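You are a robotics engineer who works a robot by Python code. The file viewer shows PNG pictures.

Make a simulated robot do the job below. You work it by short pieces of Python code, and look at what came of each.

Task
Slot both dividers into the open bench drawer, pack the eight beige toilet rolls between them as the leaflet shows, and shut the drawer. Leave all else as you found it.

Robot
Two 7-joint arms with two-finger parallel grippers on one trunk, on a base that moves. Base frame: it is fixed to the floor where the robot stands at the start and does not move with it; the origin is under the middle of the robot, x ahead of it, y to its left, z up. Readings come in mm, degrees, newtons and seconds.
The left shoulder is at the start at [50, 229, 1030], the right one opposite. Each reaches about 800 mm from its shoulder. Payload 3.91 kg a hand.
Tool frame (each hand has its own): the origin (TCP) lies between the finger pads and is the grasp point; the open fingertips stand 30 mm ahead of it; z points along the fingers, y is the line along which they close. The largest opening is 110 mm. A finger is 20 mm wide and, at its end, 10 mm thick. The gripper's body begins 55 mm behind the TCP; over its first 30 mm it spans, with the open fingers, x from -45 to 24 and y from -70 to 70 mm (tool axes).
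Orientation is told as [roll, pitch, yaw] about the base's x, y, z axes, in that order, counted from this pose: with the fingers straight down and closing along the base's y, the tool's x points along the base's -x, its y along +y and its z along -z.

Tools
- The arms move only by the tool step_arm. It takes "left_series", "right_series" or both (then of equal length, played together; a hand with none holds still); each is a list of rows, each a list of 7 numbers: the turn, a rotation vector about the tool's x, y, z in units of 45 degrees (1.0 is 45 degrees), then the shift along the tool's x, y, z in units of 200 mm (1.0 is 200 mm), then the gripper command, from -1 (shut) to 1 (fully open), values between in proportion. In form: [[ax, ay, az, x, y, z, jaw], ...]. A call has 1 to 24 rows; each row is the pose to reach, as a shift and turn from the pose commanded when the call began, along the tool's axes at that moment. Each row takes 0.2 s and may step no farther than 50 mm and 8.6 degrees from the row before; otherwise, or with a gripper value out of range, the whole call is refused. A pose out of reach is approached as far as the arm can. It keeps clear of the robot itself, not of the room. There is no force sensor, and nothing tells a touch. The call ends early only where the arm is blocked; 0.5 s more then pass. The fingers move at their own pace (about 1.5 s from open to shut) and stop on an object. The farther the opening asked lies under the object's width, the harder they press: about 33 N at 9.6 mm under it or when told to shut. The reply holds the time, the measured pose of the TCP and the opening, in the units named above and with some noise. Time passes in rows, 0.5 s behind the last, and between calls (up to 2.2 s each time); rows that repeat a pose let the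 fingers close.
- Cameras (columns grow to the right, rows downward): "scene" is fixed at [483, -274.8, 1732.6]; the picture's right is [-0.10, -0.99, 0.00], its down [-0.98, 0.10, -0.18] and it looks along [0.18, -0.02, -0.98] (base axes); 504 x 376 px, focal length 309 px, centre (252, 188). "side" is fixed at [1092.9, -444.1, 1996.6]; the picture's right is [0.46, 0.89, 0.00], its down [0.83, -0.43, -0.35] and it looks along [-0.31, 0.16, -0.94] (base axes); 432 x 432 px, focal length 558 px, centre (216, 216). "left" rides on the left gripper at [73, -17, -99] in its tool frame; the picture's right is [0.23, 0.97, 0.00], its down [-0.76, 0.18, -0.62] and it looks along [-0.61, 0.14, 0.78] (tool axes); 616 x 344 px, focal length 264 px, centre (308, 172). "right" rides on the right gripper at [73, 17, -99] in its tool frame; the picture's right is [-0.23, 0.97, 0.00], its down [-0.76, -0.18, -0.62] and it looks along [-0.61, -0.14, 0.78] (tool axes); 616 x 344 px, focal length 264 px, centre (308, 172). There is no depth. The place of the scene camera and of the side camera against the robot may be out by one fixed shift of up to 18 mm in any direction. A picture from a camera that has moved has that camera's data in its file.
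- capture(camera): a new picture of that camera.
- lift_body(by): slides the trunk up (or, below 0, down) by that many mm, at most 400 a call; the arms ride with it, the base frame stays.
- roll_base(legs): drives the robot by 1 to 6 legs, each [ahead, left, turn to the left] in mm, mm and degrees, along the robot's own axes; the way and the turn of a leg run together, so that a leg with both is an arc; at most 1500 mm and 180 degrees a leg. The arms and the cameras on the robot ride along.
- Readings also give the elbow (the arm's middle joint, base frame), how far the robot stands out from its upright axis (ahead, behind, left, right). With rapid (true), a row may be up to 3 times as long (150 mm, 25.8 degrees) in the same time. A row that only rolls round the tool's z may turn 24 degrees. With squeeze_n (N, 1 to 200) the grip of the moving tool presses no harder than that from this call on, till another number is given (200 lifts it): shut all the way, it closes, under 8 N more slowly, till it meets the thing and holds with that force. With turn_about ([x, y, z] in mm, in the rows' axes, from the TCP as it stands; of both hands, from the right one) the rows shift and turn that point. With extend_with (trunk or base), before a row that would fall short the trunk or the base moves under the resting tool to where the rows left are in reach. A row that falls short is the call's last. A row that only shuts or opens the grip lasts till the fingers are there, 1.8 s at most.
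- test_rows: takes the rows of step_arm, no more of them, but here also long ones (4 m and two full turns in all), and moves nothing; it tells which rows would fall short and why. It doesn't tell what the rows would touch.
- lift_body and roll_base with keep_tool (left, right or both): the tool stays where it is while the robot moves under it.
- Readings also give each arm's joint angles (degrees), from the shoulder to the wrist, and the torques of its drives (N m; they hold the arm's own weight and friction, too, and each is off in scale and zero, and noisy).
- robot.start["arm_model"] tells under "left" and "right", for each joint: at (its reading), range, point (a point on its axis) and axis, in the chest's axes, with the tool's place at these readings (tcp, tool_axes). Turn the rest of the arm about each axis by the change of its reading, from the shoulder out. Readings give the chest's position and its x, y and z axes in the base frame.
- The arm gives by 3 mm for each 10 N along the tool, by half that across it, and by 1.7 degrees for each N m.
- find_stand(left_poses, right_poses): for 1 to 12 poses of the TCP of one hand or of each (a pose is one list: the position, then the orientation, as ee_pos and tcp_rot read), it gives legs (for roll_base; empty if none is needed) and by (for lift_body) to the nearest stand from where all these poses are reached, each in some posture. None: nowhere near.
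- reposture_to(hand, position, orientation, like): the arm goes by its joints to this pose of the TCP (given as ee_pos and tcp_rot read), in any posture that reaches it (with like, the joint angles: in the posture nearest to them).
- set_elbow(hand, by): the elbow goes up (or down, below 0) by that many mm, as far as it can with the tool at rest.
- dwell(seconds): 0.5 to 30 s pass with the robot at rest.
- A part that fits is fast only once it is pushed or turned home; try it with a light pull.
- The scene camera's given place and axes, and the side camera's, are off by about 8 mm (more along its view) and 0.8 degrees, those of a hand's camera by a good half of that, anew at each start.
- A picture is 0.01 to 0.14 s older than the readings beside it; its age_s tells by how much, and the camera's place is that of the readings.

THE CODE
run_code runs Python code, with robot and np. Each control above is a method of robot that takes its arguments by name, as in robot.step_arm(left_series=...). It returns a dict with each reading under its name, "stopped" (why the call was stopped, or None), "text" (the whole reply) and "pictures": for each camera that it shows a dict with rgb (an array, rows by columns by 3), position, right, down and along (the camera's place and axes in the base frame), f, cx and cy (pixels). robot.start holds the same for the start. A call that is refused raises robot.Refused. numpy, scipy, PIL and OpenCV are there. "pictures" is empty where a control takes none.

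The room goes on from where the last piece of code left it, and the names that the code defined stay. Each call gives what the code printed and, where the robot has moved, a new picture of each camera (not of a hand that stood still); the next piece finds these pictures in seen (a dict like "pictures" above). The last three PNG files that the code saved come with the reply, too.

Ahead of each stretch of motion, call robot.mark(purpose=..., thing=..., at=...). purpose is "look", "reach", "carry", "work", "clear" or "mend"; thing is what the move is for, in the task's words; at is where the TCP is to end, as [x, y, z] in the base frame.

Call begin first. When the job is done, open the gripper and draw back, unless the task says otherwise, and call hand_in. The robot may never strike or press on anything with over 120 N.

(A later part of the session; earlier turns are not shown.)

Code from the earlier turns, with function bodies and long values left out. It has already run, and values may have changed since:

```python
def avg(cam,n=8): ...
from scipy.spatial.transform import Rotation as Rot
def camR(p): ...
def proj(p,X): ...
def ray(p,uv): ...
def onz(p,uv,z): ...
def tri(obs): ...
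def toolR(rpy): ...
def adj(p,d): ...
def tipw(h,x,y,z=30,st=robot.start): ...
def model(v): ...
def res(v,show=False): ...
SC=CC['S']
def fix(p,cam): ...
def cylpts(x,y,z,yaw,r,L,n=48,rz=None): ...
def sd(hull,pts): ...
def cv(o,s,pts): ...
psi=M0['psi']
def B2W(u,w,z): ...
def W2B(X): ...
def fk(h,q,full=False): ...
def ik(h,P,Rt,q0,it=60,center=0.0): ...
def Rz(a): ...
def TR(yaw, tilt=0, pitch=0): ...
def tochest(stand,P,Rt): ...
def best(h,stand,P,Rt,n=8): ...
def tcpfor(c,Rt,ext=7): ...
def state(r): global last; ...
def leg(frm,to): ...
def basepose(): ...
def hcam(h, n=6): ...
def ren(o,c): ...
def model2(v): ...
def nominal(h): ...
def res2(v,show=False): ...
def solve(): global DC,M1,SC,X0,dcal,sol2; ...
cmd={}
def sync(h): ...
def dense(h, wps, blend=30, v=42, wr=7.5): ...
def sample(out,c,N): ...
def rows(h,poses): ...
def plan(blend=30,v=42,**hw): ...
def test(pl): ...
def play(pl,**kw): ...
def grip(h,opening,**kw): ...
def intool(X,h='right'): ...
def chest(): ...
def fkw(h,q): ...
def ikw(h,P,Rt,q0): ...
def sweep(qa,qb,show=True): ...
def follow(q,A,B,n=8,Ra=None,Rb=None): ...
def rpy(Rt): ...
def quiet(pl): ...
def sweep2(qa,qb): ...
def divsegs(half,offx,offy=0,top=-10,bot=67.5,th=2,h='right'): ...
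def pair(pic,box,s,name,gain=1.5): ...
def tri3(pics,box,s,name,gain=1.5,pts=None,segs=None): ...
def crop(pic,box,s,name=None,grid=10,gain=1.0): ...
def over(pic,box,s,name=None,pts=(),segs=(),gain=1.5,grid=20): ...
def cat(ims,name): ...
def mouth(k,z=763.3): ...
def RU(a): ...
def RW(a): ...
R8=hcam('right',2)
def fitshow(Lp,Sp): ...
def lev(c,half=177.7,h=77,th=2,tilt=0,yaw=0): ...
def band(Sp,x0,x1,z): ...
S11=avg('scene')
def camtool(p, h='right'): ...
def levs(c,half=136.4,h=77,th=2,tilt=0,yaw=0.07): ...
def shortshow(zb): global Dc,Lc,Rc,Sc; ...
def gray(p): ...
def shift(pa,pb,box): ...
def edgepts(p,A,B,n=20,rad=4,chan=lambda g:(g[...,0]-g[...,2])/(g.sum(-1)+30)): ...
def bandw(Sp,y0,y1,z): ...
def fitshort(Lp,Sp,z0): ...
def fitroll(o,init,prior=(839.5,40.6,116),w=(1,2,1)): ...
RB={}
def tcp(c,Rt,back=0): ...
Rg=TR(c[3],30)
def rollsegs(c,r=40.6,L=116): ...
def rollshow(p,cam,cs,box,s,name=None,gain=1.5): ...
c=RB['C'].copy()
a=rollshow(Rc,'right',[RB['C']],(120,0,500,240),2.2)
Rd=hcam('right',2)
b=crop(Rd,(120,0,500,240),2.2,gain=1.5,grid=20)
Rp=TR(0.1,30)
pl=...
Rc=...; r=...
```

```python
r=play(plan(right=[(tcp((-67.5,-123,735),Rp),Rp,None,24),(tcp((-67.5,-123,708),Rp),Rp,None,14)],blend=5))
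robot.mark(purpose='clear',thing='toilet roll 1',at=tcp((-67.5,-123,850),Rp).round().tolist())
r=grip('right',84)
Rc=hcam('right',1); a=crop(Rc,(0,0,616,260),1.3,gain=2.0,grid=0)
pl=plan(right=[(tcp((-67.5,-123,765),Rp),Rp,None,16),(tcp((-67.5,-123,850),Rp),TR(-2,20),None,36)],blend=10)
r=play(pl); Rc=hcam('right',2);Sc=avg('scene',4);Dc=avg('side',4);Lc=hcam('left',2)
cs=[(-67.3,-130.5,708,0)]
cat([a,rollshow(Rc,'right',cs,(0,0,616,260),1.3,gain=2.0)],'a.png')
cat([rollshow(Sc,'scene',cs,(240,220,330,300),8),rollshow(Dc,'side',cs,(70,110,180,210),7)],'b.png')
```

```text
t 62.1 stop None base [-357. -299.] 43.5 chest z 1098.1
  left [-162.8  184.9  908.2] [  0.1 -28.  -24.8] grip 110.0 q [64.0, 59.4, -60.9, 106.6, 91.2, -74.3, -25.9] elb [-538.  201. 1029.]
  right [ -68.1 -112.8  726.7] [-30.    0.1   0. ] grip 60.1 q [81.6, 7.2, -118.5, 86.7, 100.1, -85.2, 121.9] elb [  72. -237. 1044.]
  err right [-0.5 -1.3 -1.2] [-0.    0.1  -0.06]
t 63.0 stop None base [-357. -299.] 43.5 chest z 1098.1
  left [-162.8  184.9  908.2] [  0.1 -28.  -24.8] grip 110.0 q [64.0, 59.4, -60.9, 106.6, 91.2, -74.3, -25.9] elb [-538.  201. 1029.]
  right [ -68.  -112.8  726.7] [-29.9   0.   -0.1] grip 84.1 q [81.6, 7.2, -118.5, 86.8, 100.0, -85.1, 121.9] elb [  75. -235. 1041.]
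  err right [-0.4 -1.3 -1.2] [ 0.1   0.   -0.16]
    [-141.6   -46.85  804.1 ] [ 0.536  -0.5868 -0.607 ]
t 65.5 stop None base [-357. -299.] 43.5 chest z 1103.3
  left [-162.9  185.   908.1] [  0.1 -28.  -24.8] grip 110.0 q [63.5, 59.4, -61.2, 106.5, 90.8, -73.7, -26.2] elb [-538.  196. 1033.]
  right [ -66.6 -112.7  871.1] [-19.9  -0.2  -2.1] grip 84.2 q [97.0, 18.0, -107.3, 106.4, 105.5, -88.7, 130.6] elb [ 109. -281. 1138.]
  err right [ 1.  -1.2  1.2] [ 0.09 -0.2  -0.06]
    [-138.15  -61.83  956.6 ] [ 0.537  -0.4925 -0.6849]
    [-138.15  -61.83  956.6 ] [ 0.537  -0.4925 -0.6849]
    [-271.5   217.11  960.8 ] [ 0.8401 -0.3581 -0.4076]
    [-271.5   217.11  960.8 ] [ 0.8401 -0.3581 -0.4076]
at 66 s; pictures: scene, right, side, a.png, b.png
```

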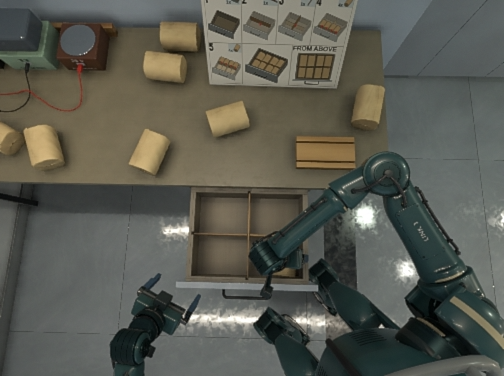

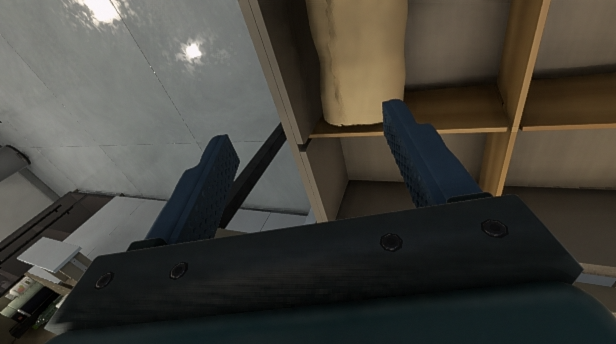

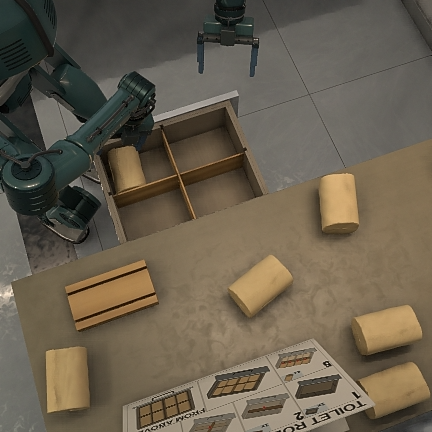

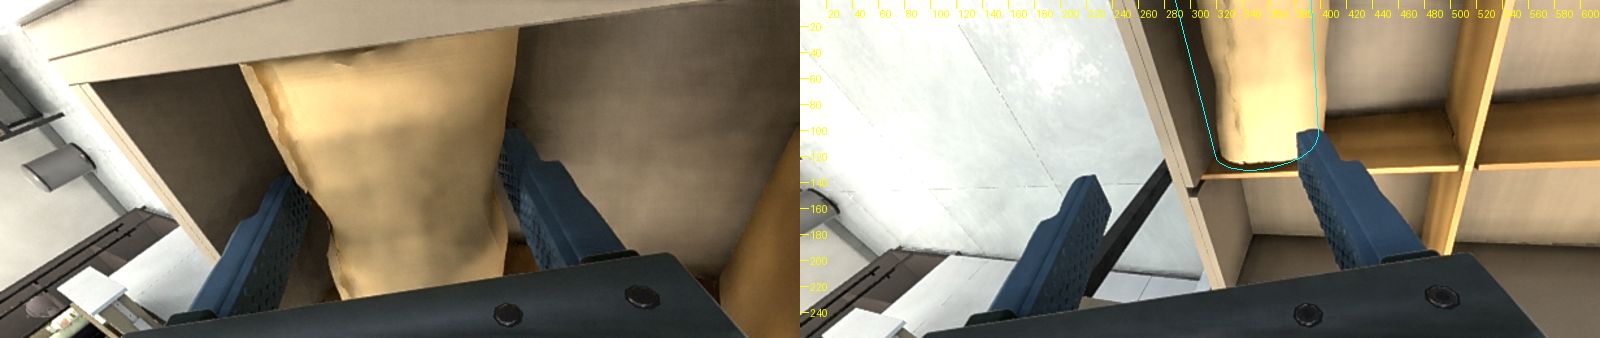

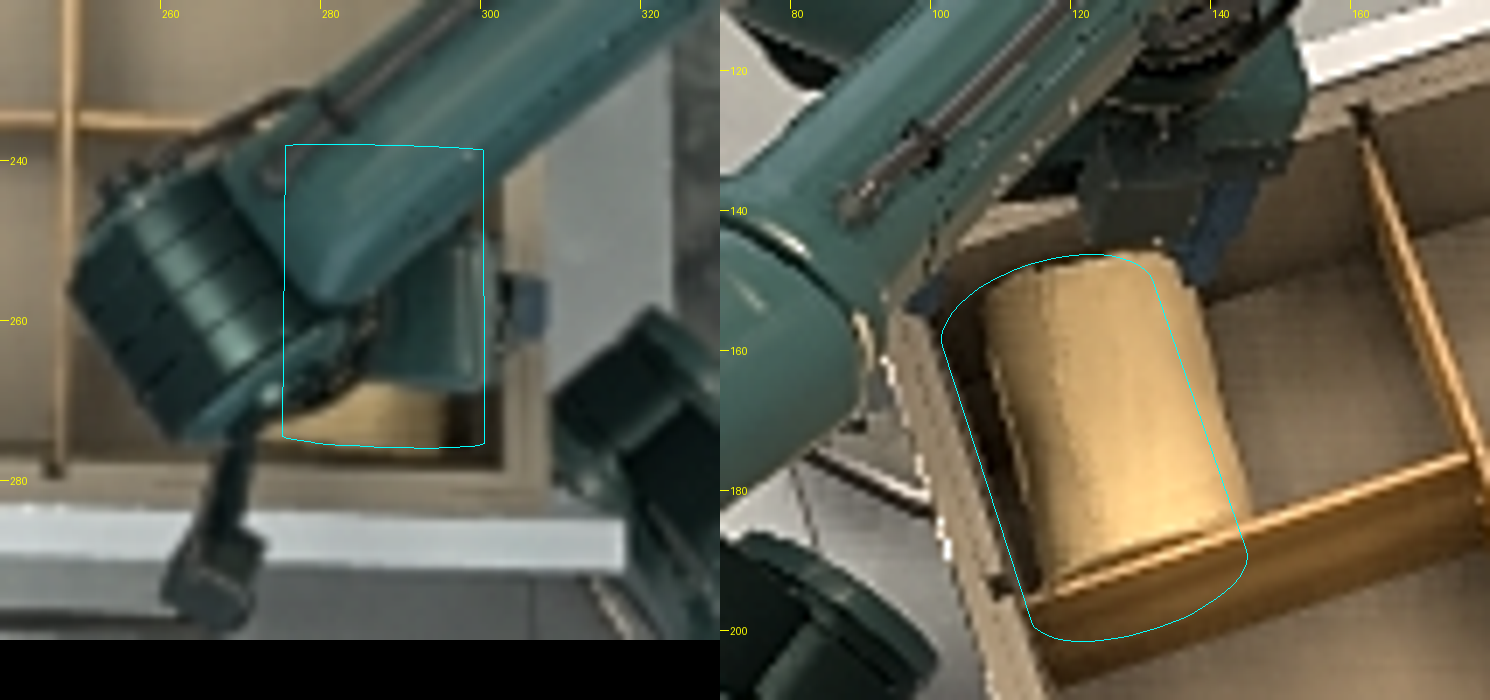

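```python
EXT=9
c=RB['D']; Rg=TR(c[3],0)
robot.mark(purpose='reach',thing='toilet roll 2',at=tcp(c[:3],Rg).round().tolist())
pl=plan(right=[(B2W(120,-220,935),TR(-7,10),94),(tcp(c[:3],Rg,100),Rg,100),(tcp(c[:3],Rg,45),Rg,100,32),(tcp(c[:3],Rg),Rg,98,22)],blend=[70,35,5])
r=test(pl)
if 'every row' in r['text']:
    r=play(pl); Rc=hcam('right',2);Sc=avg('scene',4);Dc=avg('side',4)
    rollshow(Rc,'right',[c],(120,0,500,240),3,'a.png')
    cs=[(-67.3,-120,708,0)]
    cat([rollshow(Sc,'scene',cs,(240,220,330,300),8),rollshow(Dc,'side',cs,(70,110,180,210),7)],'b.png')
```

```text
18 rows; every row is in reach
t 69.8 stop None base [-357. -299.] 43.5 chest z 1107.5
  left [-162.8  184.8  908.3] [  0.1 -28.  -24.8] grip 110.0 q [63.1, 59.4, -61.4, 106.4, 90.5, -73.2, -26.4] elb [-543.  199. 1034.]
  right [ 396.3 -368.7  862.2] [ -0.1   0.2 -12.4] grip 97.9 q [91.4, 62.5, -105.3, 52.8, 99.1, -79.4, 45.4] elb [ 139. -514. 1106.]
  err right [-1.4 -3.7  1.8] [-0.05  0.22  0.16]
    [ 327.64 -335.43  962.9 ] [ 0.5231 -0.3394 -0.7818]
    [ 327.64 -335.43  962.9 ] [ 0.5231 -0.3394 -0.7818]
at 70 s; pictures: scene, right, side, a.png, b.png
```

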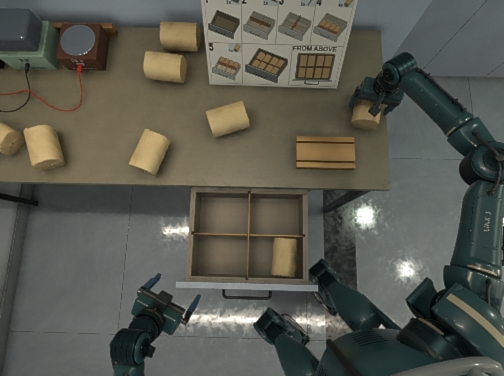

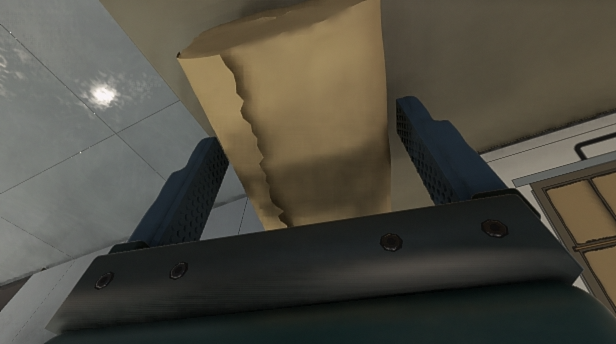

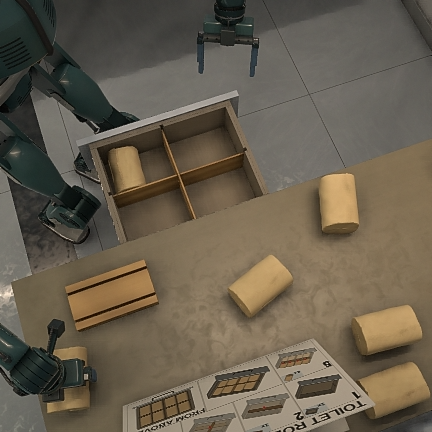

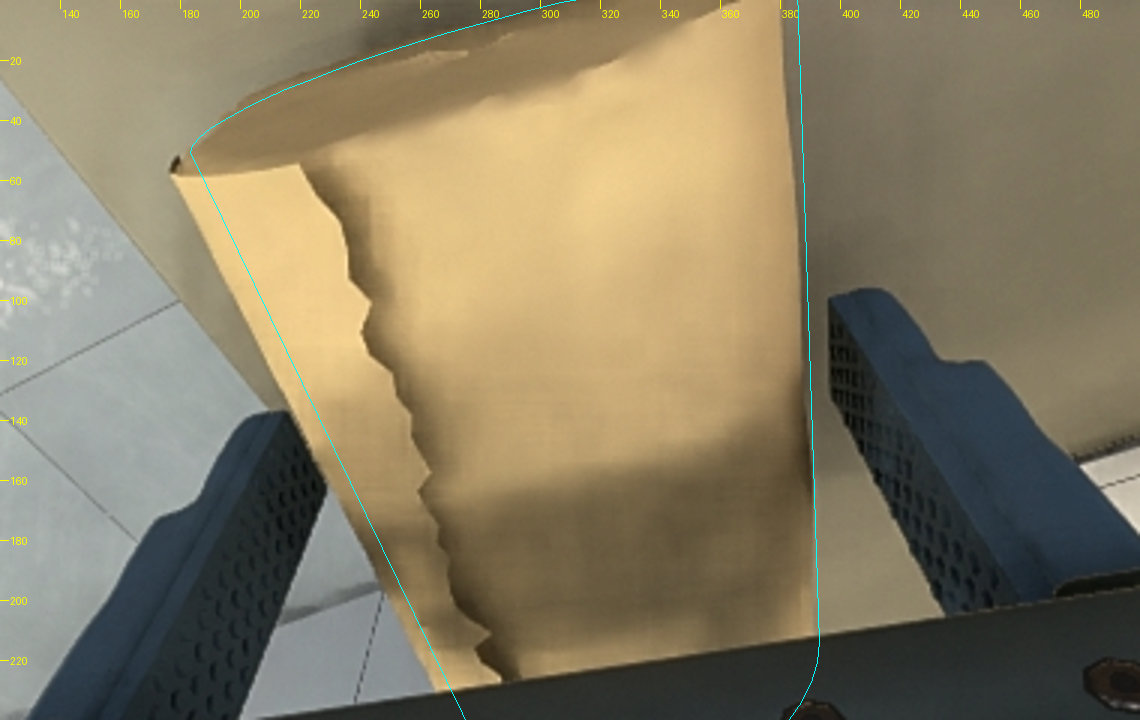

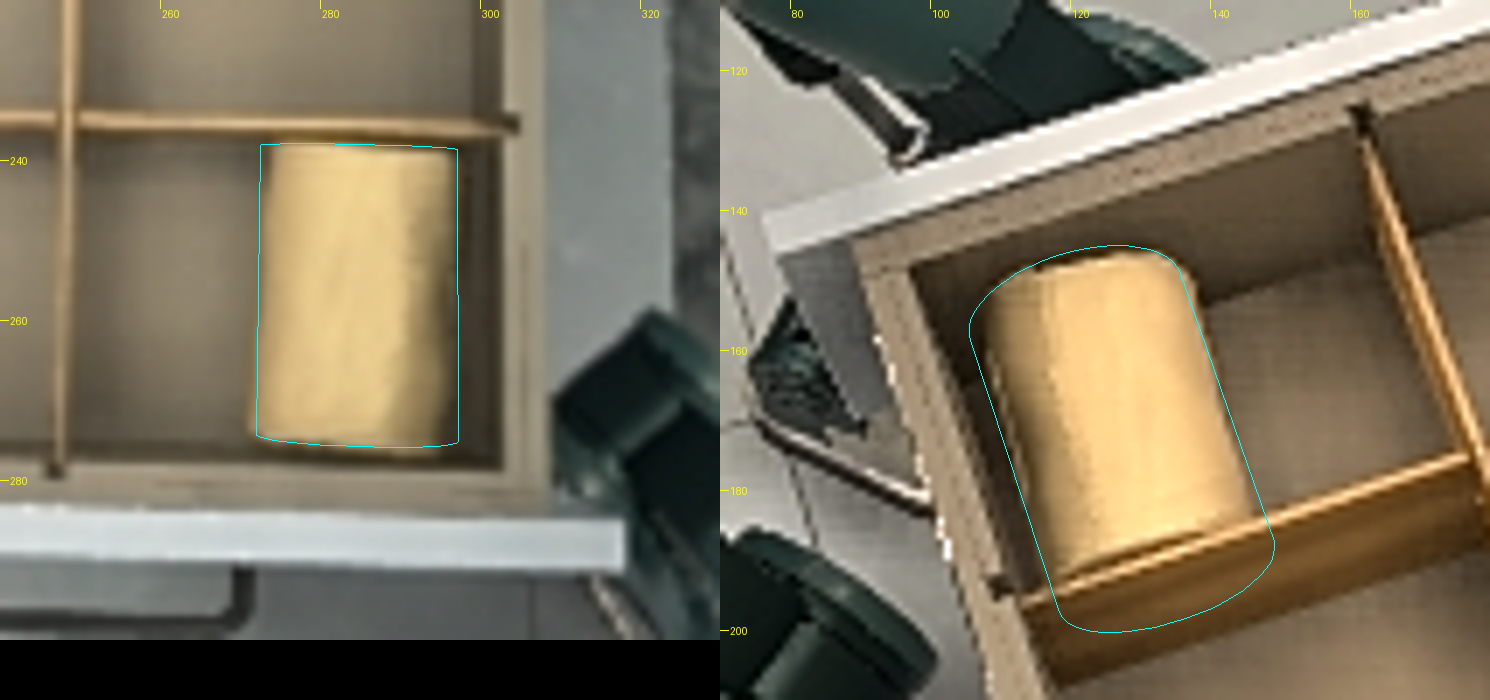

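```python
r=grip('right',59)
robot.mark(purpose='carry',thing='toilet roll 2',at=tcp((-67.3,-46,724),TR(0)).round().tolist())
Rp=TR(0.1,0); p0=cmd['right'][0]
pl=plan(right=[(p0+[0,0,75],None,None,28),(tcp((120,-170,905),Rp),TR(-4),None),(tcp((-67.3,-46,865),Rp),Rp,None),(tcp((-67.3,-45.5,812),Rp),Rp,None,22)],blend=[35,60,30])
r=test(pl)
if 'every row' in r['text']:
    r=play(pl); Rc=hcam('right',2);Lc=hcam('left',2);Sc=avg('scene',4);Dc=avg('side',4)
    cs=[(-67.3,-45.5,812,0)]
    cat([rollshow(Sc,'scene',cs,(230,220,320,300),8),rollshow(Dc,'side',cs,(80,100,190,200),7)],'a.png')
    cat([rollshow(Lc,'left',cs,(0,20,250,200),3),crop(Rc,(120,0,500,240),2.2,gain=1.8,grid=20)],'b.png')
```

```text
t 71.6 stop None base [-357. -299.] 43.5 chest z 1107.5
  left [-162.8  184.9  908.2] [  0.1 -28.  -24.8] grip 110.0 q [63.0, 59.4, -61.4, 106.4, 90.5, -73.2, -26.4] elb [-543.  199. 1034.]
  right [ 396.4 -368.2  862.6] [  0.    0.1 -12.4] grip 60.5 q [91.4, 62.5, -105.3, 52.8, 99.1, -79.3, 45.4] elb [ 139. -514. 1106.]
  err right [-1.2 -3.2  2.2] [0.02 0.1  0.16]
19 rows; every row is in reach
t 75.8 stop None base [-357. -299.] 43.5 chest z 1100.4
  left [-162.8  184.9  908.3] [  0.1 -28.  -24.8] grip 110.0 q [63.6, 59.4, -61.1, 106.5, 90.9, -73.8, -26.1] elb [-539.  199. 1034.]
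  right [-67.6 -45.6 833.6] [ 0.1 -0.1 -0.1] grip 60.3 q [91.2, 17.7, -105.7, 105.3, 86.9, -74.8, 131.4] elb [ 109. -279. 1105.]
  err right [-0.3 -0.1  0.6] [ 0.1  -0.1  -0.16]
    [-140.5   -29.56  932.9 ] [ 0.5847 -0.2148 -0.7822]
    [-140.5   -29.56  932.9 ] [ 0.5847 -0.2148 -0.7822]
    [-271.52  217.21  960.8 ] [ 0.8401 -0.3581 -0.4076]
    [-271.52  217.21  960.8 ] [ 0.8401 -0.3581 -0.4076]
at 76 s; pictures: scene, right, side, a.png, b.png
```

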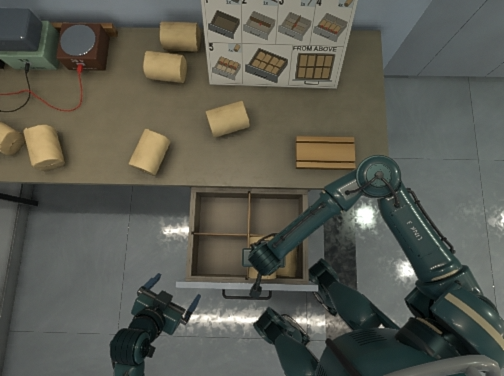

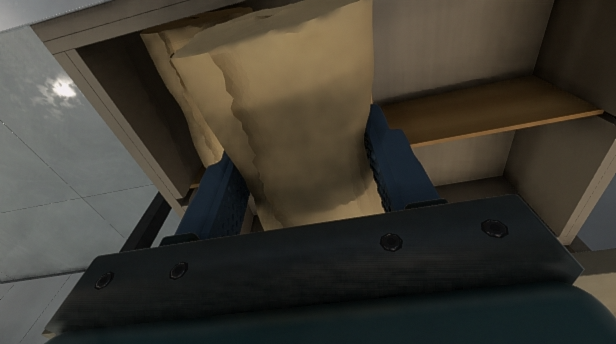

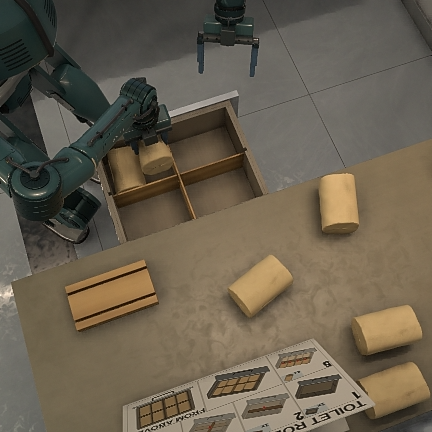

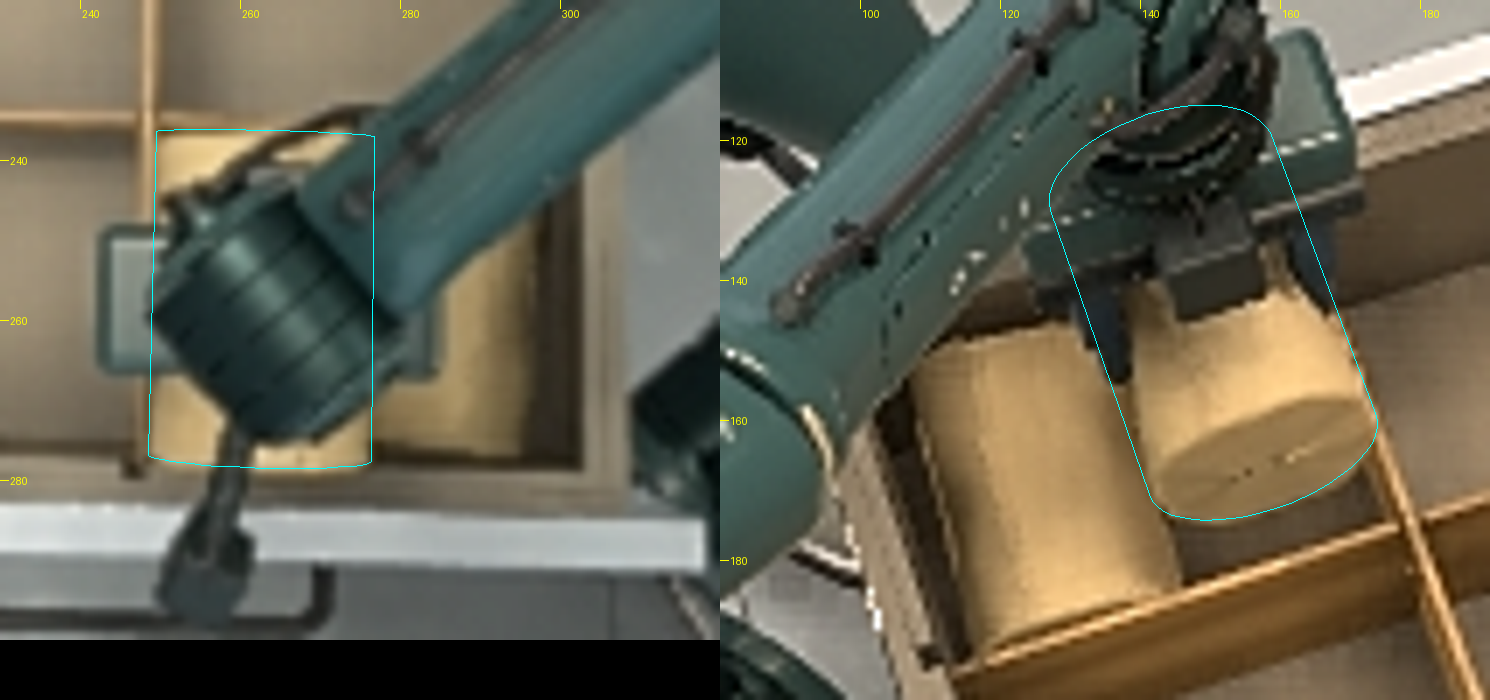

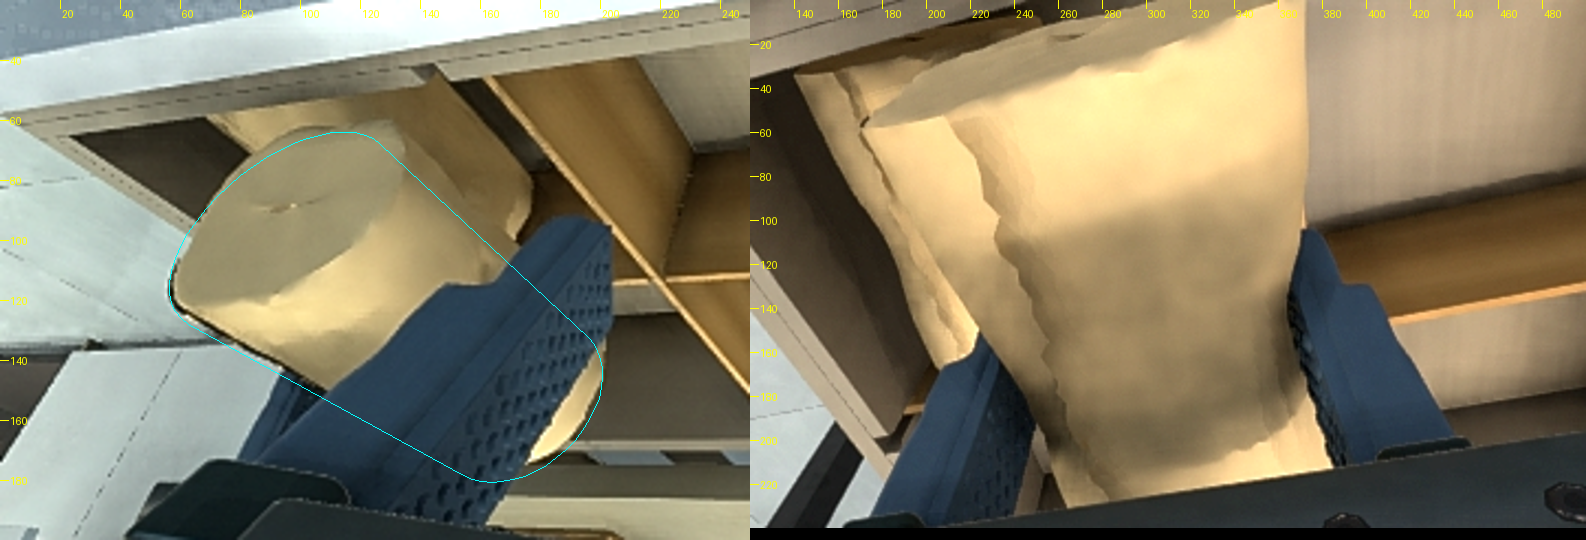

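```python
r=play(plan(right=[(tcp((-66.5,-46,760),Rp),Rp,None,20),(tcp((-66.5,-46.5,716),Rp),Rp,None,11)],blend=5))
Rc=hcam('right',1); a=crop(Rc,(0,0,616,260),1.3,gain=2.0,grid=0); Dc=avg('side',2); a2=crop(Dc,(80,100,190,200),7,gain=1.4)
robot.mark(purpose='clear',thing='toilet roll 2',at=tcp((-66.5,-53,900),Rp).round().tolist())
pl=plan(right=[(tcp((-66.5,-53.5,717),Rp),Rp,76,2.5),(tcp((-66.5,-53,760),Rp),Rp,None,14),(tcp((-66.5,-53,880),Rp),Rp,None,38)],blend=[0.5,8])
print([(W2B(p).round(1),round(j)) for p,R_,j in pl['right']][:6])
r=play(pl); Rc=hcam('right',2);Sc=avg('scene',4);Dc=avg('side',4);Lc=hcam('left',2)
cs=[(-67.3,-128,708,0),(-67.3,-45,708,0)]
cat([a,rollshow(Rc,'right',cs,(0,0,616,260),1.3,gain=2.0)],'a.png')
cat([a2,rollshow(Dc,'side',cs,(80,100,190,200),7)],'b.png')
rollshow(Lc,'left',cs,(0,20,300,200),4,'c.png')
```

```text
t 77.8 stop None base [-357. -299.] 43.5 chest z 1101.8
  left [-163.9  184.7  908.4] [  0.2 -28.  -24.8] grip 110.0 q [63.7, 59.4, -61.1, 106.5, 90.9, -73.9, -26.1] elb [-539.  199. 1034.]
  right [-67.4 -44.2 745.2] [1.4 0.  0. ] grip 59.8 q [82.1, 15.3, -111.9, 98.8, 77.1, -66.8, 131.4] elb [ 100. -269. 1052.]
  err right [-0.9  2.3  8.2] [ 1.4   0.   -0.06]
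    [-139.97  -28.18  845.  ] [ 0.5863 -0.2    -0.785 ]
[(array([-66.5, -47.8, 737.2]), 62), (array([-66.5, -50.3, 737.5]), 68), (array([-66.5, -52.7, 737.9]), 74), (array([-66.5, -53.4, 748.7]), 76), (array([-66.5, -53.2, 762.4]), 76), (array([-66.5, -53.1, 776.8]), 76)]
t 80.4 stop None base [-357. -299.] 43.5 chest z 1101.8
  left [-163.5  185.2  908.5] [  0.1 -28.  -24.8] grip 110.0 q [63.7, 59.4, -61.1, 106.5, 91.0, -74.0, -26.1] elb [-543.  200. 1032.]
  right [-67.9 -52.5 898.4] [ 0.2  0.  -0.1] grip 76.3 q [97.9, 19.9, -100.4, 108.7, 94.5, -80.2, 131.4] elb [ 113. -289. 1138.]
  err right [-1.4  0.5 -2.6] [ 0.2   0.   -0.16]
    [-139.69  -35.81  999.  ] [ 0.5834 -0.2163 -0.7829]
    [-139.69  -35.81  999.  ] [ 0.5834 -0.2163 -0.7829]
    [-271.52  217.21  961.  ] [ 0.8401 -0.3582 -0.4074]
    [-271.52  217.21  961.  ] [ 0.8401 -0.3582 -0.4074]
at 80 s; pictures: scene, right, side, a.png, b.png, c.png
```

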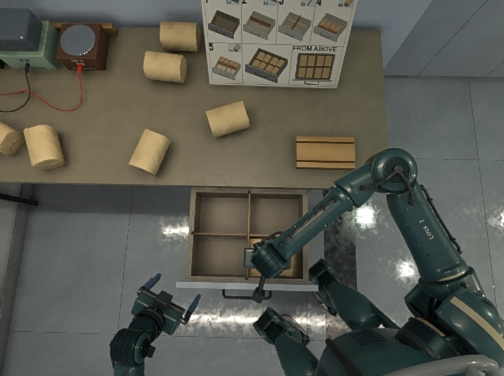

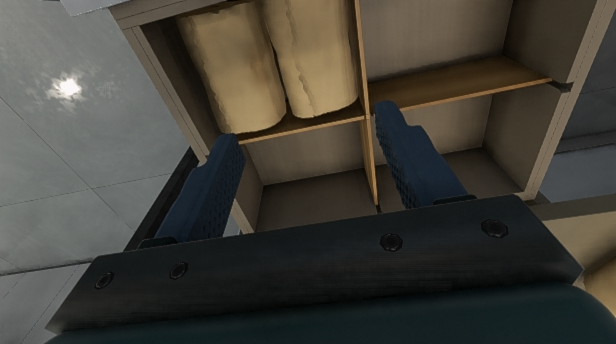

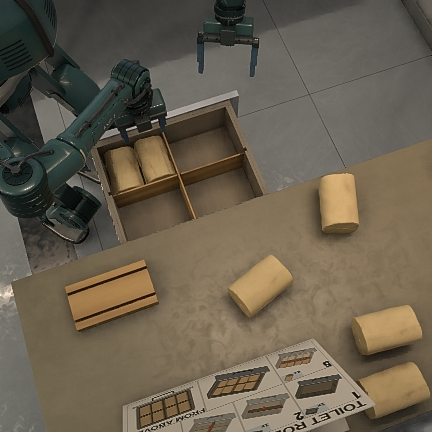

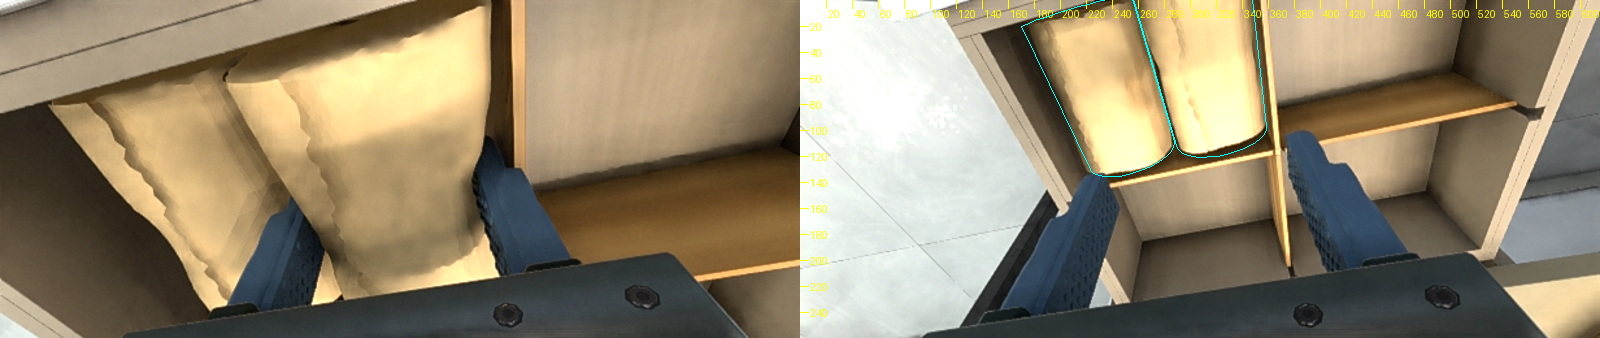

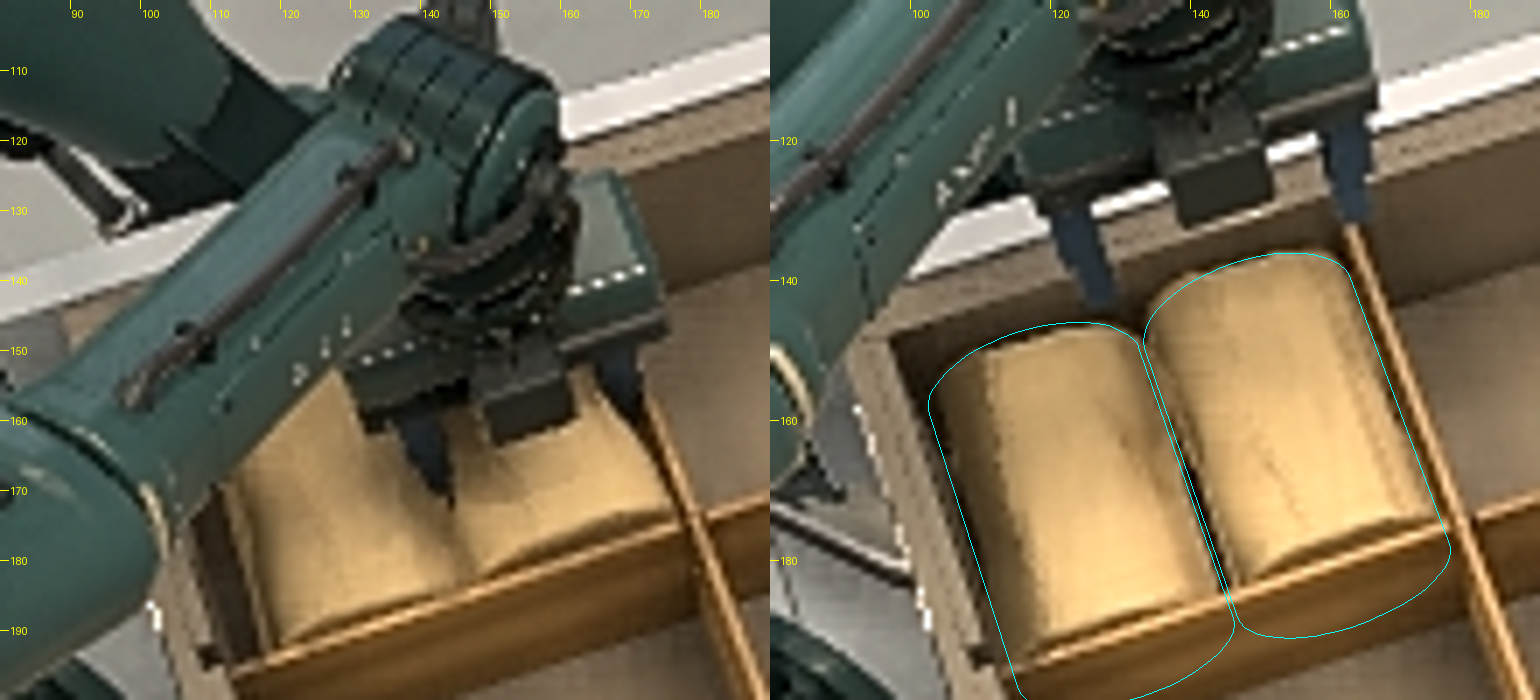

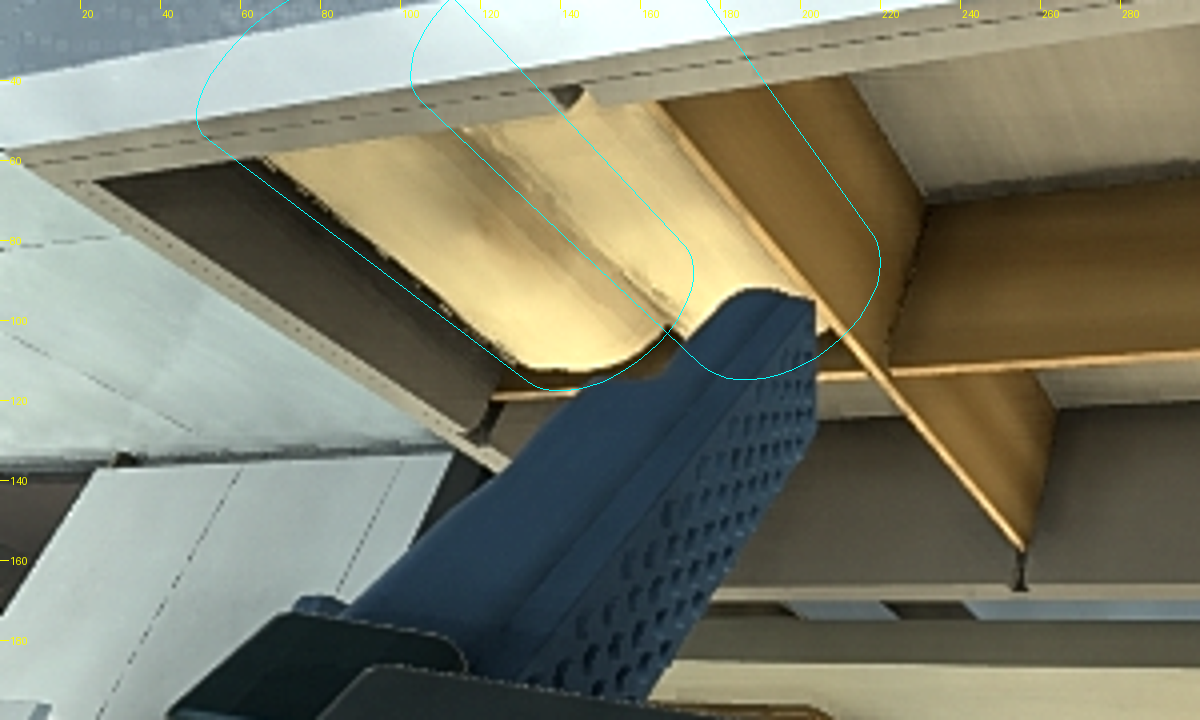

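```python
def bodyw(x,y,z):
    u,w,hd=basepose(); return B2W(u,w,z)+Rz(psi+hd)@[x,y,0]
def box(x0,x1,y0,y1,z):
    p=[bodyw(x0,y0,z),bodyw(x1,y0,z),bodyw(x1,y1,z),bodyw(x0,y1,z)]; return [(p[i],p[(i+1)%4]) for i in range(4)]
sgs=box(-200,100,-220,220,780)
cat([over(fix(Sc,'scene'),(230,220,504,376),3.2,segs=sgs,gain=2.2),over(fix(Dc,'side'),(0,0,200,260),3.2,segs=sgs,gain=1.8)],'a.png')
Rr=fix(R8,'right')
crop(S11,(230,220,504,376),5,'b.png',gain=2.4,grid=20)
```

```text
at 80 s; pictures: a.png, b.png
```

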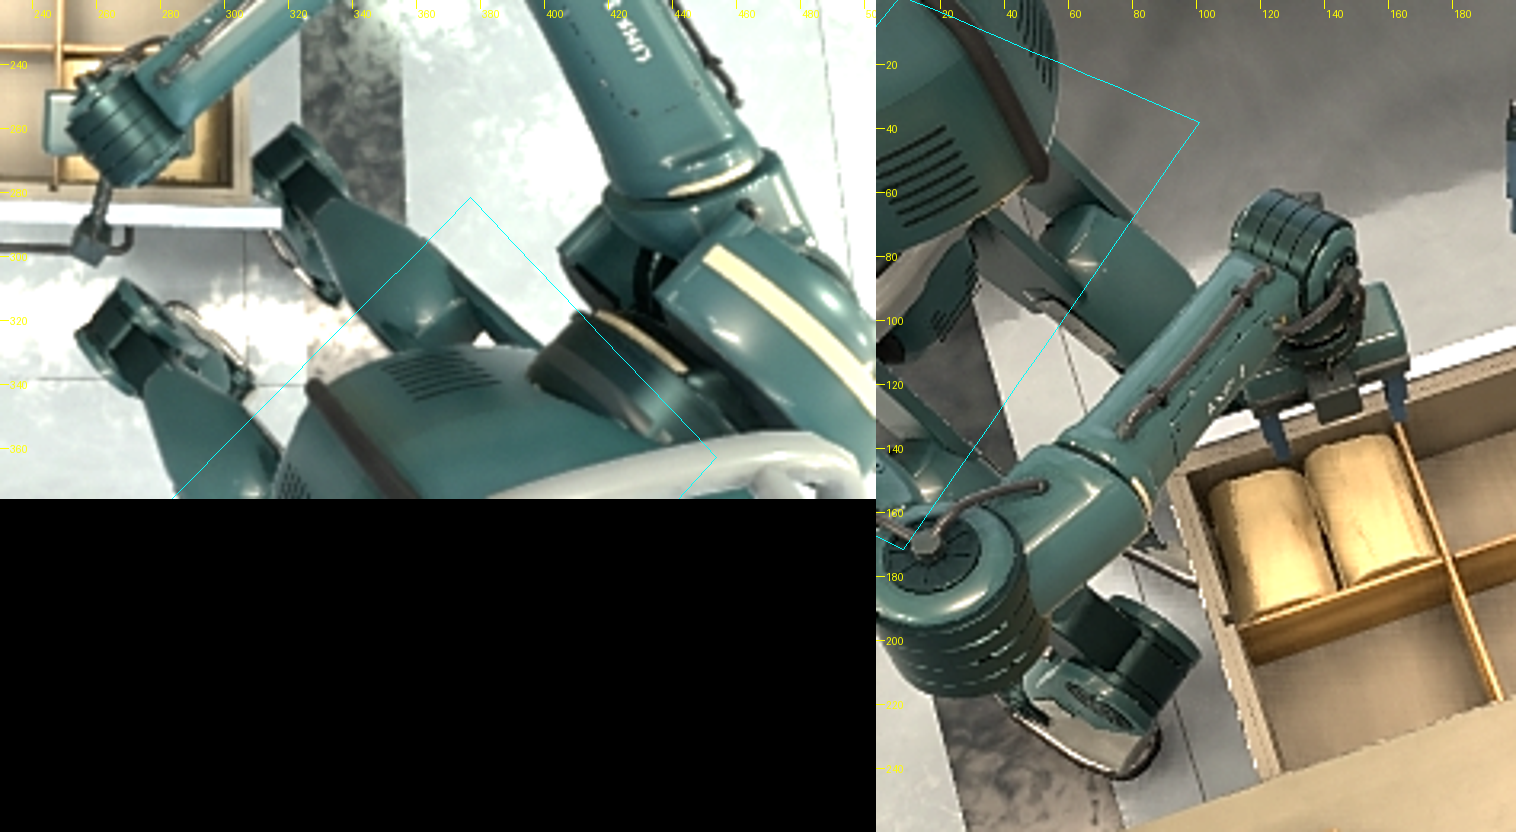

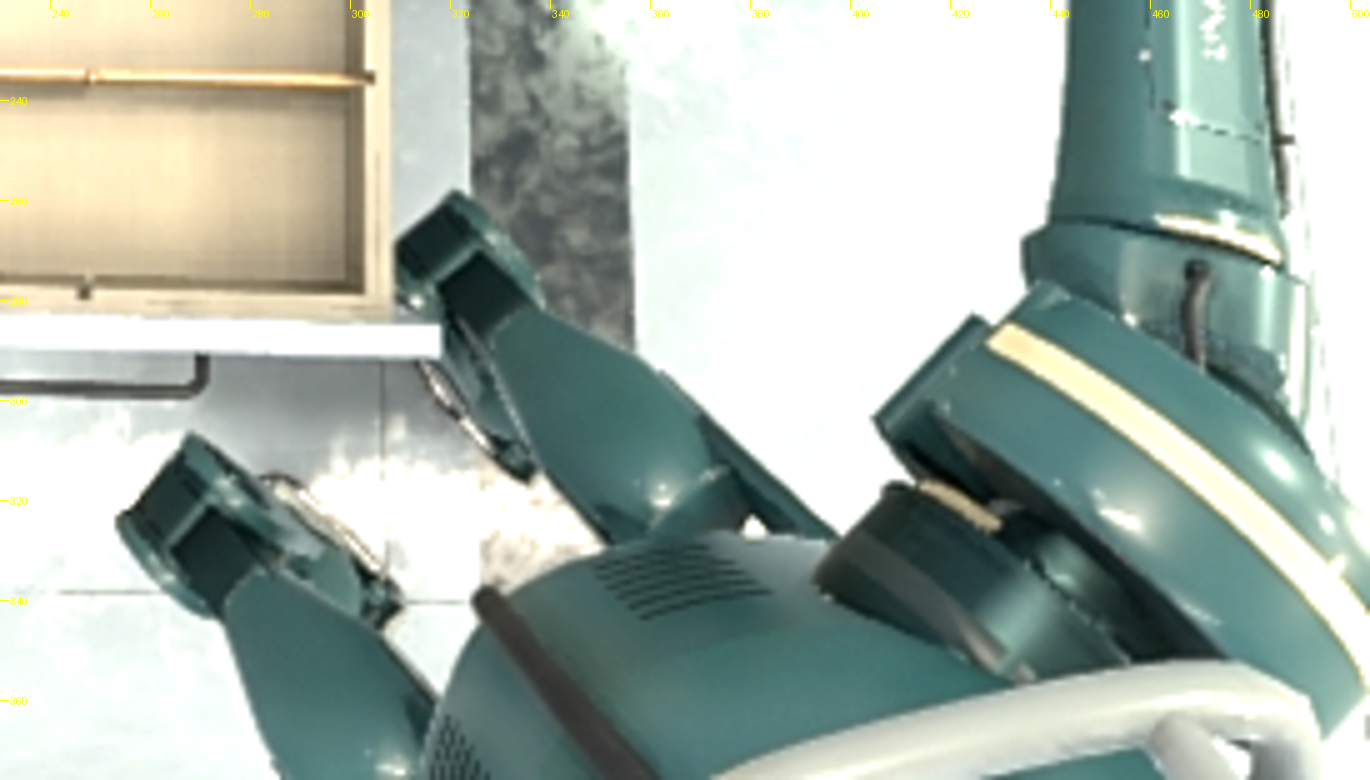

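```python
import time
def emu(stand,poses,h='right'):
    u,w,hd,dz=stand; b=basepose(); Rr=Rz(b[2]-hd)
    return [(B2W(b[0],b[1],0)+Rr@(P_-B2W(u,w,dz)),Rr@R_,80) for P_,R_ in poses]
def tst(stand,poses): return robot.test_rows(right_series=rows('right',emu(stand,poses)))['text']
def pick(k,yaw,tilt):
    c=RB[k];R_=TR(yaw,tilt); return [(tcp(c[:3],R_)+[0,0,90],R_),(tcp(c[:3],R_),R_),(tcp(c[:3],R_)+[0,0,90],R_)]
def put(u,w,tilt):
    R_=TR(0,tilt); return [(tcp((u,w,880),R_),R_),(tcp((u,w,708),R_),R_),(tcp((u,w,880),R_),R_)]
print(TR(-91,-30)[:,2],TR(0,-30)[:,2])
T1=pick('A',-20,-15)+put(-67,124,-30)+pick('B',-69,-15)+put(-67,50,0)+pick('G',23,0)
T2=put(65,-124,30)+pick('H',63.5,15)+put(65,124,-30)
T3=put(65,124,-30)+pick('F',-91,-30)+put(65,-50,0)+pick('G',23,0)
for stand in [(-130,580,20,0),(-130,580,20,100),(-90,560,0,0),(-90,560,0,100),(-90,680,5,50),(-100,600,10,-60)]:
    t=time.time(); print(stand)
    for T in(T1,T2,T3):
        try: print('   ',tst(stand,T)[:200])
        except robot.Refused as ex: print('   refused',ex)
    print(round(time.time()-t,1))
```

```text
[ 0.49470698 -0.07256032 -0.8660254 ] [ 0.06391545  0.49589799 -0.8660254 ]
(-130, 580, 20, 0)
    right hand would fall short: row 4, 5, 6, 7, 10, 11, 12, 13, 14, 15 (row 4: joint 2 at its end (1 is at the shoulder); short by 242.0 mm and 17.0 degrees; another posture of the arm reaches the last p
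    right hand would fall short: row 1, 2, 3, 4, 7, 8, 9 (row 1: joint 4 at its end (1 is at the shoulder); short by 591.0 mm and 28.0 degrees; another posture of the arm reaches the last pose; with exten
    right hand would fall short: row 1, 2, 3, 4, 10, 11, 12 (row 1: joint 4 at its end (1 is at the shoulder); short by 438.0 mm and 28.0 degrees; another posture of the arm reaches the last pose; with ex
3.6
(-130, 580, 20, 100)
    right hand would fall short: row 5, 6, 11, 12, 13, 14, 15 (row 5: joint 2, 3 at its end (1 is at the shoulder); short by 50.0 mm and 0.0 degrees; another posture of the arm reaches the last pose; with
    right hand would fall short: row 1, 2, 3, 4, 7, 8, 9 (row 1: joint 4 at its end (1 is at the shoulder); short by 589.0 mm and 27.0 degrees; another posture of the arm reaches the last pose; with exten
    right hand would fall short: row 1, 2, 3, 4, 10, 11, 12 (row 1: joint 4 at its end (1 is at the shoulder); short by 441.0 mm and 27.0 degrees; another posture of the arm reaches the last pose; with ex
3.7
(-90, 560, 0, 0)
    right hand would fall short: row 4, 10, 11, 12, 13, 14, 15 (row 4: joint 4 at its end (1 is at the shoulder); short by 259.0 mm and 18.0 degrees; another posture of the arm reaches the last pose; with
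    right hand would fall short: row 4, 5, 6, 7 (row 4: joint 4 at its end (1 is at the shoulder); short by 751.0 mm and 53.0 degrees; another posture of the arm reaches the last pose; with extend_with th
    right hand would fall short: row 1, 2, 10, 11, 12 (row 1: joint 4 at its end (1 is at the shoulder); short by 275.0 mm and 30.0 degrees; another posture of the arm reaches the last pose; with extend_w
3.3
(-90, 560, 0, 100)
    right hand would fall short: row 13, 14, 15 (row 13: joint 4 at its end (1 is at the shoulder); short by 569.0 mm and 20.0 degrees; another posture of the arm reaches the last pose; with extend_with t
    right hand would fall short: row 4, 5, 6, 7 (row 4: joint 4 at its end (1 is at the shoulder); short by 693.0 mm and 50.0 degrees; another posture of the arm reaches the last pose; with extend_with th
    right hand would fall short: row 10 (row 10: joint 4 at its end (1 is at the shoulder); short by 435.0 mm and 14.0 degrees; another posture of the arm reaches the last pose; with extend_with the robot
4.4
(-90, 680, 5, 50)
    right hand would fall short: row 13, 14, 15 (row 13: joint 2, 4 at its end (1 is at the shoulder); short by 447.0 mm and 16.0 degrees; another posture of the arm reaches the last pose; with extend_wit
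    right hand would fall short: row 4, 5, 6, 7 (row 4: joint 4 at its end (1 is at the shoulder); short by 594.0 mm and 42.0 degrees; another posture of the arm reaches the last pose; with extend_with th
    right hand would fall short: row 1, 10, 11 (row 1: joint 4 at its end (1 is at the shoulder); short by 403.0 mm and 32.0 degrees; another posture of the arm reaches the last pose; with extend_with the
4.3
(-100, 600, 10, -60)
    right hand would fall short: row 4, 5, 6, 7, 10, 11, 12, 13, 14, 15 (row 4: joint 2, 6 at its end (1 is at the shoulder); short by 155.0 mm and 10.0 degrees; another posture of the arm reaches the las
    right hand would fall short: row 1, 2, 3, 4, 5, 6, 7 (row 1: joint 4 at its end (1 is at the shoulder); short by 519.0 mm and 29.0 degrees; another posture of the arm reaches the last pose; with exten
    right hand would fall short: row 1, 2, 3, 4, 10, 11, 12 (row 1: joint 4 at its end (1 is at the shoulder); short by 398.0 mm and 31.0 degrees; another posture of the arm reaches the last pose; with ex
4.0
at 80 s; pictures: scene, side
```

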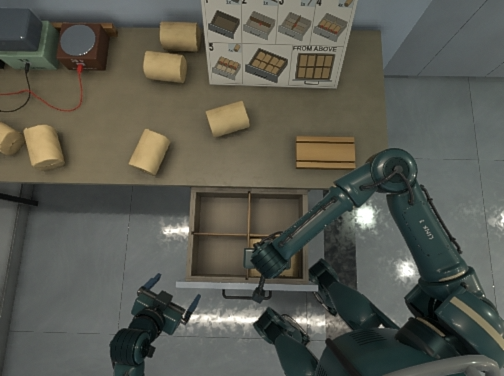

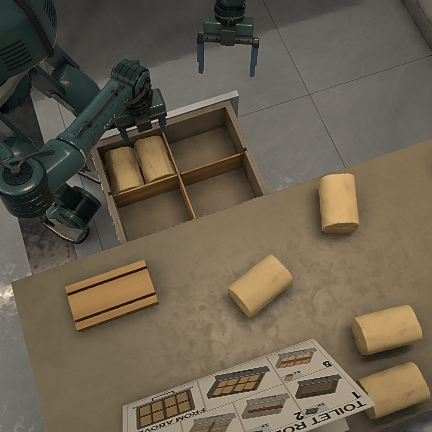

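```python
def shoulder(stand): 
    u,w,hd=stand[:3]; return B2W(u,w,0)+Rz(psi+hd)@[50,-229,0]
def slerp(Ra,Rb,t): return Ra@Rot.from_rotvec(t*Rot.from_matrix(Ra.T@Rb).as_rotvec()).as_matrix()
def arc(sh,a,b,n=2,rmin=340):
    # via poses between a and b, interpolating the wrist in polar coordinates about the shoulder
    wa=a[0]-190*a[1][:,2]-sh; wb=b[0]-190*b[1][:,2]-sh; out=[]
    for t in np.linspace(0,1,n+2)[1:-1]:
        R_=slerp(a[1],b[1],t); w_=wa+(wb-wa)*t; rr=np.hypot(*w_[:2])
        ra,rb=np.hypot(*wa[:2]),np.hypot(*wb[:2]); need=min(rmin,ra+(rb-ra)*t)
        if rr<need:
            an=np.arctan2(wa[1],wa[0]);d=(np.arctan2(wb[1],wb[0])-an+np.pi)%(2*np.pi)-np.pi; an+=d*t; w_[:2]=need*np.array([np.cos(an),np.sin(an)])
        out.append((sh+w_+190*R_[:,2],R_))
    return out
def seq(stand,blocks):
    sh=shoulder(stand); b=basepose(); Rr=Rz(stand[2]-b[2])
    cur=(B2W(stand[0],stand[1],stand[3])+Rr@(cmd['right'][0]-B2W(b[0],b[1],0)),Rr@cmd['right'][1]); out=[]
    for bl in blocks: out+=arc(sh,cur,bl[0])+bl; cur=bl[-1]
    return out
T={'AB':[pick('A',-20,0),put(-67,124,-30),pick('B',-69,-15),put(-67,50,0)],
   'H':[put(-67,124,-30),pick('H',63.5,0),put(65,-124,30)[:2]],
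   'G':[put(65,124,-30),pick('G',23,0),put(65,-50,0)],
   'F':[put(65,-124,30),pick('F',-91,-30),put(65,50,0)]}
import re
for stand in [(-80,560,0,100),(-80,600,8,100),(-80,600,8,150),(-70,640,0,100),(-100,580,15,130)]:
    print(stand)
    for k,bl in T.items():
        try: print('   ',k,tst(stand,seq(stand,bl))[:170])
        except robot.Refused as ex: print('   refused',ex)
```

```text
(-80, 560, 0, 100)
    AB every row is in reach
    H right hand would fall short: row 8, 9, 10 (row 8: joint 2 at its end (1 is at the shoulder); short by 18.0 mm and 1.0 degrees; another posture of the arm reaches the last
    G every row is in reach
    F every row is in reach
(-80, 600, 8, 100)
    AB every row is in reach
    H every row is in reach
    G every row is in reach
    F every row is in reach
(-80, 600, 8, 150)
    AB right hand would fall short: row 9, 19 (row 9: joint 2, 3 at its end (1 is at the shoulder); short by 40.0 mm and 0.0 degrees; another posture of the arm reaches the last
    H right hand would fall short: row 4 (row 4: joint 2, 3 at its end (1 is at the shoulder); short by 39.0 mm and 0.0 degrees; another posture of the arm reaches the last pos
    G every row is in reach
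    F every row is in reach
(-70, 640, 0, 100)
    AB every row is in reach
    H every row is in reach
    G every row is in reach
    F every row is in reach
(-100, 580, 15, 130)
    AB right hand would fall short: row 9, 10, 19, 20 (row 9: joint 2, 3 at its end (1 is at the shoulder); short by 66.0 mm and 0.0 degrees; another posture of the arm reaches 
    H right hand would fall short: row 4, 5 (row 4: joint 2, 3 at its end (1 is at the shoulder); short by 67.0 mm and 0.0 degrees; another posture of the arm reaches the last 
    G every row is in reach
    F every row is in reach
at 80 s; pictures: scene, side
```

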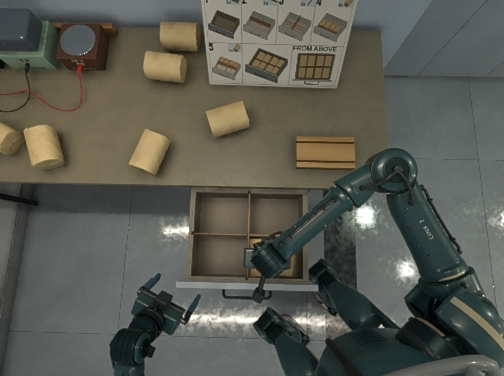

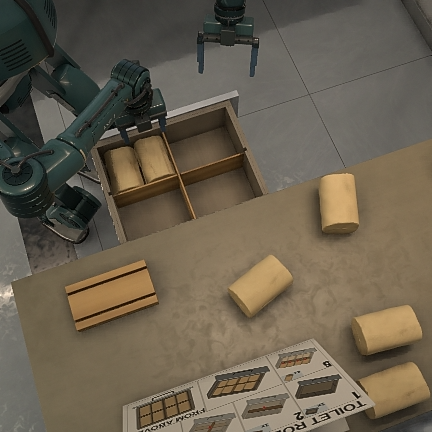

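```python
for uv in [(33,190),(22,260),(8,370),(22,190),(0,300)]: print(uv,W2B(onz(SC,uv,0)).round())
print('boxes',[W2B(onz(SC,uv,800)).round() for uv in[(105,70),(68,70),(56,69),(15,69),(68,112),(5,111)]])
for stand in [(-80,620,0,100),(-85,620,-4,100),(-85,630,3,90),(-70,610,2,110)]:
    print(stand,[tst(stand,seq(stand,bl))[:60] for k,bl in T.items()])
b=basepose()
Rpark=TR(b[2]-25,0,-15); Ppark=bodyw(250,370,900)
pl=plan(left=[(Ppark,Rpark,None)]); print(W2B(Ppark).round()); r=test(pl)
```

```text
(33, 190) [ 253. 1265.    0.]
(22, 260) [-140. 1263.    0.]
(8, 370) [-697. 1243.    0.]
(22, 190) [ 252. 1329.   -0.]
(0, 300) [-353. 1348.    0.]
boxes [array([534., 497., 800.]), array([531., 623., 800.]), array([534., 664., 800.]), array([532., 804., 800.]), array([380., 602., 800.]), array([379., 811., 800.])]
(-80, 620, 0, 100) ['every row is in reach', 'every row is in reach', 'every row is in reach', 'every row is in reach']
(-85, 620, -4, 100) ['every row is in reach', 'every row is in reach', 'every row is in reach', 'right hand would fall short: row 9, 10 (row 9: the arm is st']
(-85, 630, 3, 90) ['every row is in reach', 'every row is in reach', 'every row is in reach', 'every row is in reach']
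(-70, 610, 2, 110) ['every row is in reach', 'every row is in reach', 'every row is in reach', 'every row is in reach']
[-431.  141.  900.]
8 rows; every row is in reach
at 80 s; pictures: scene, side
```

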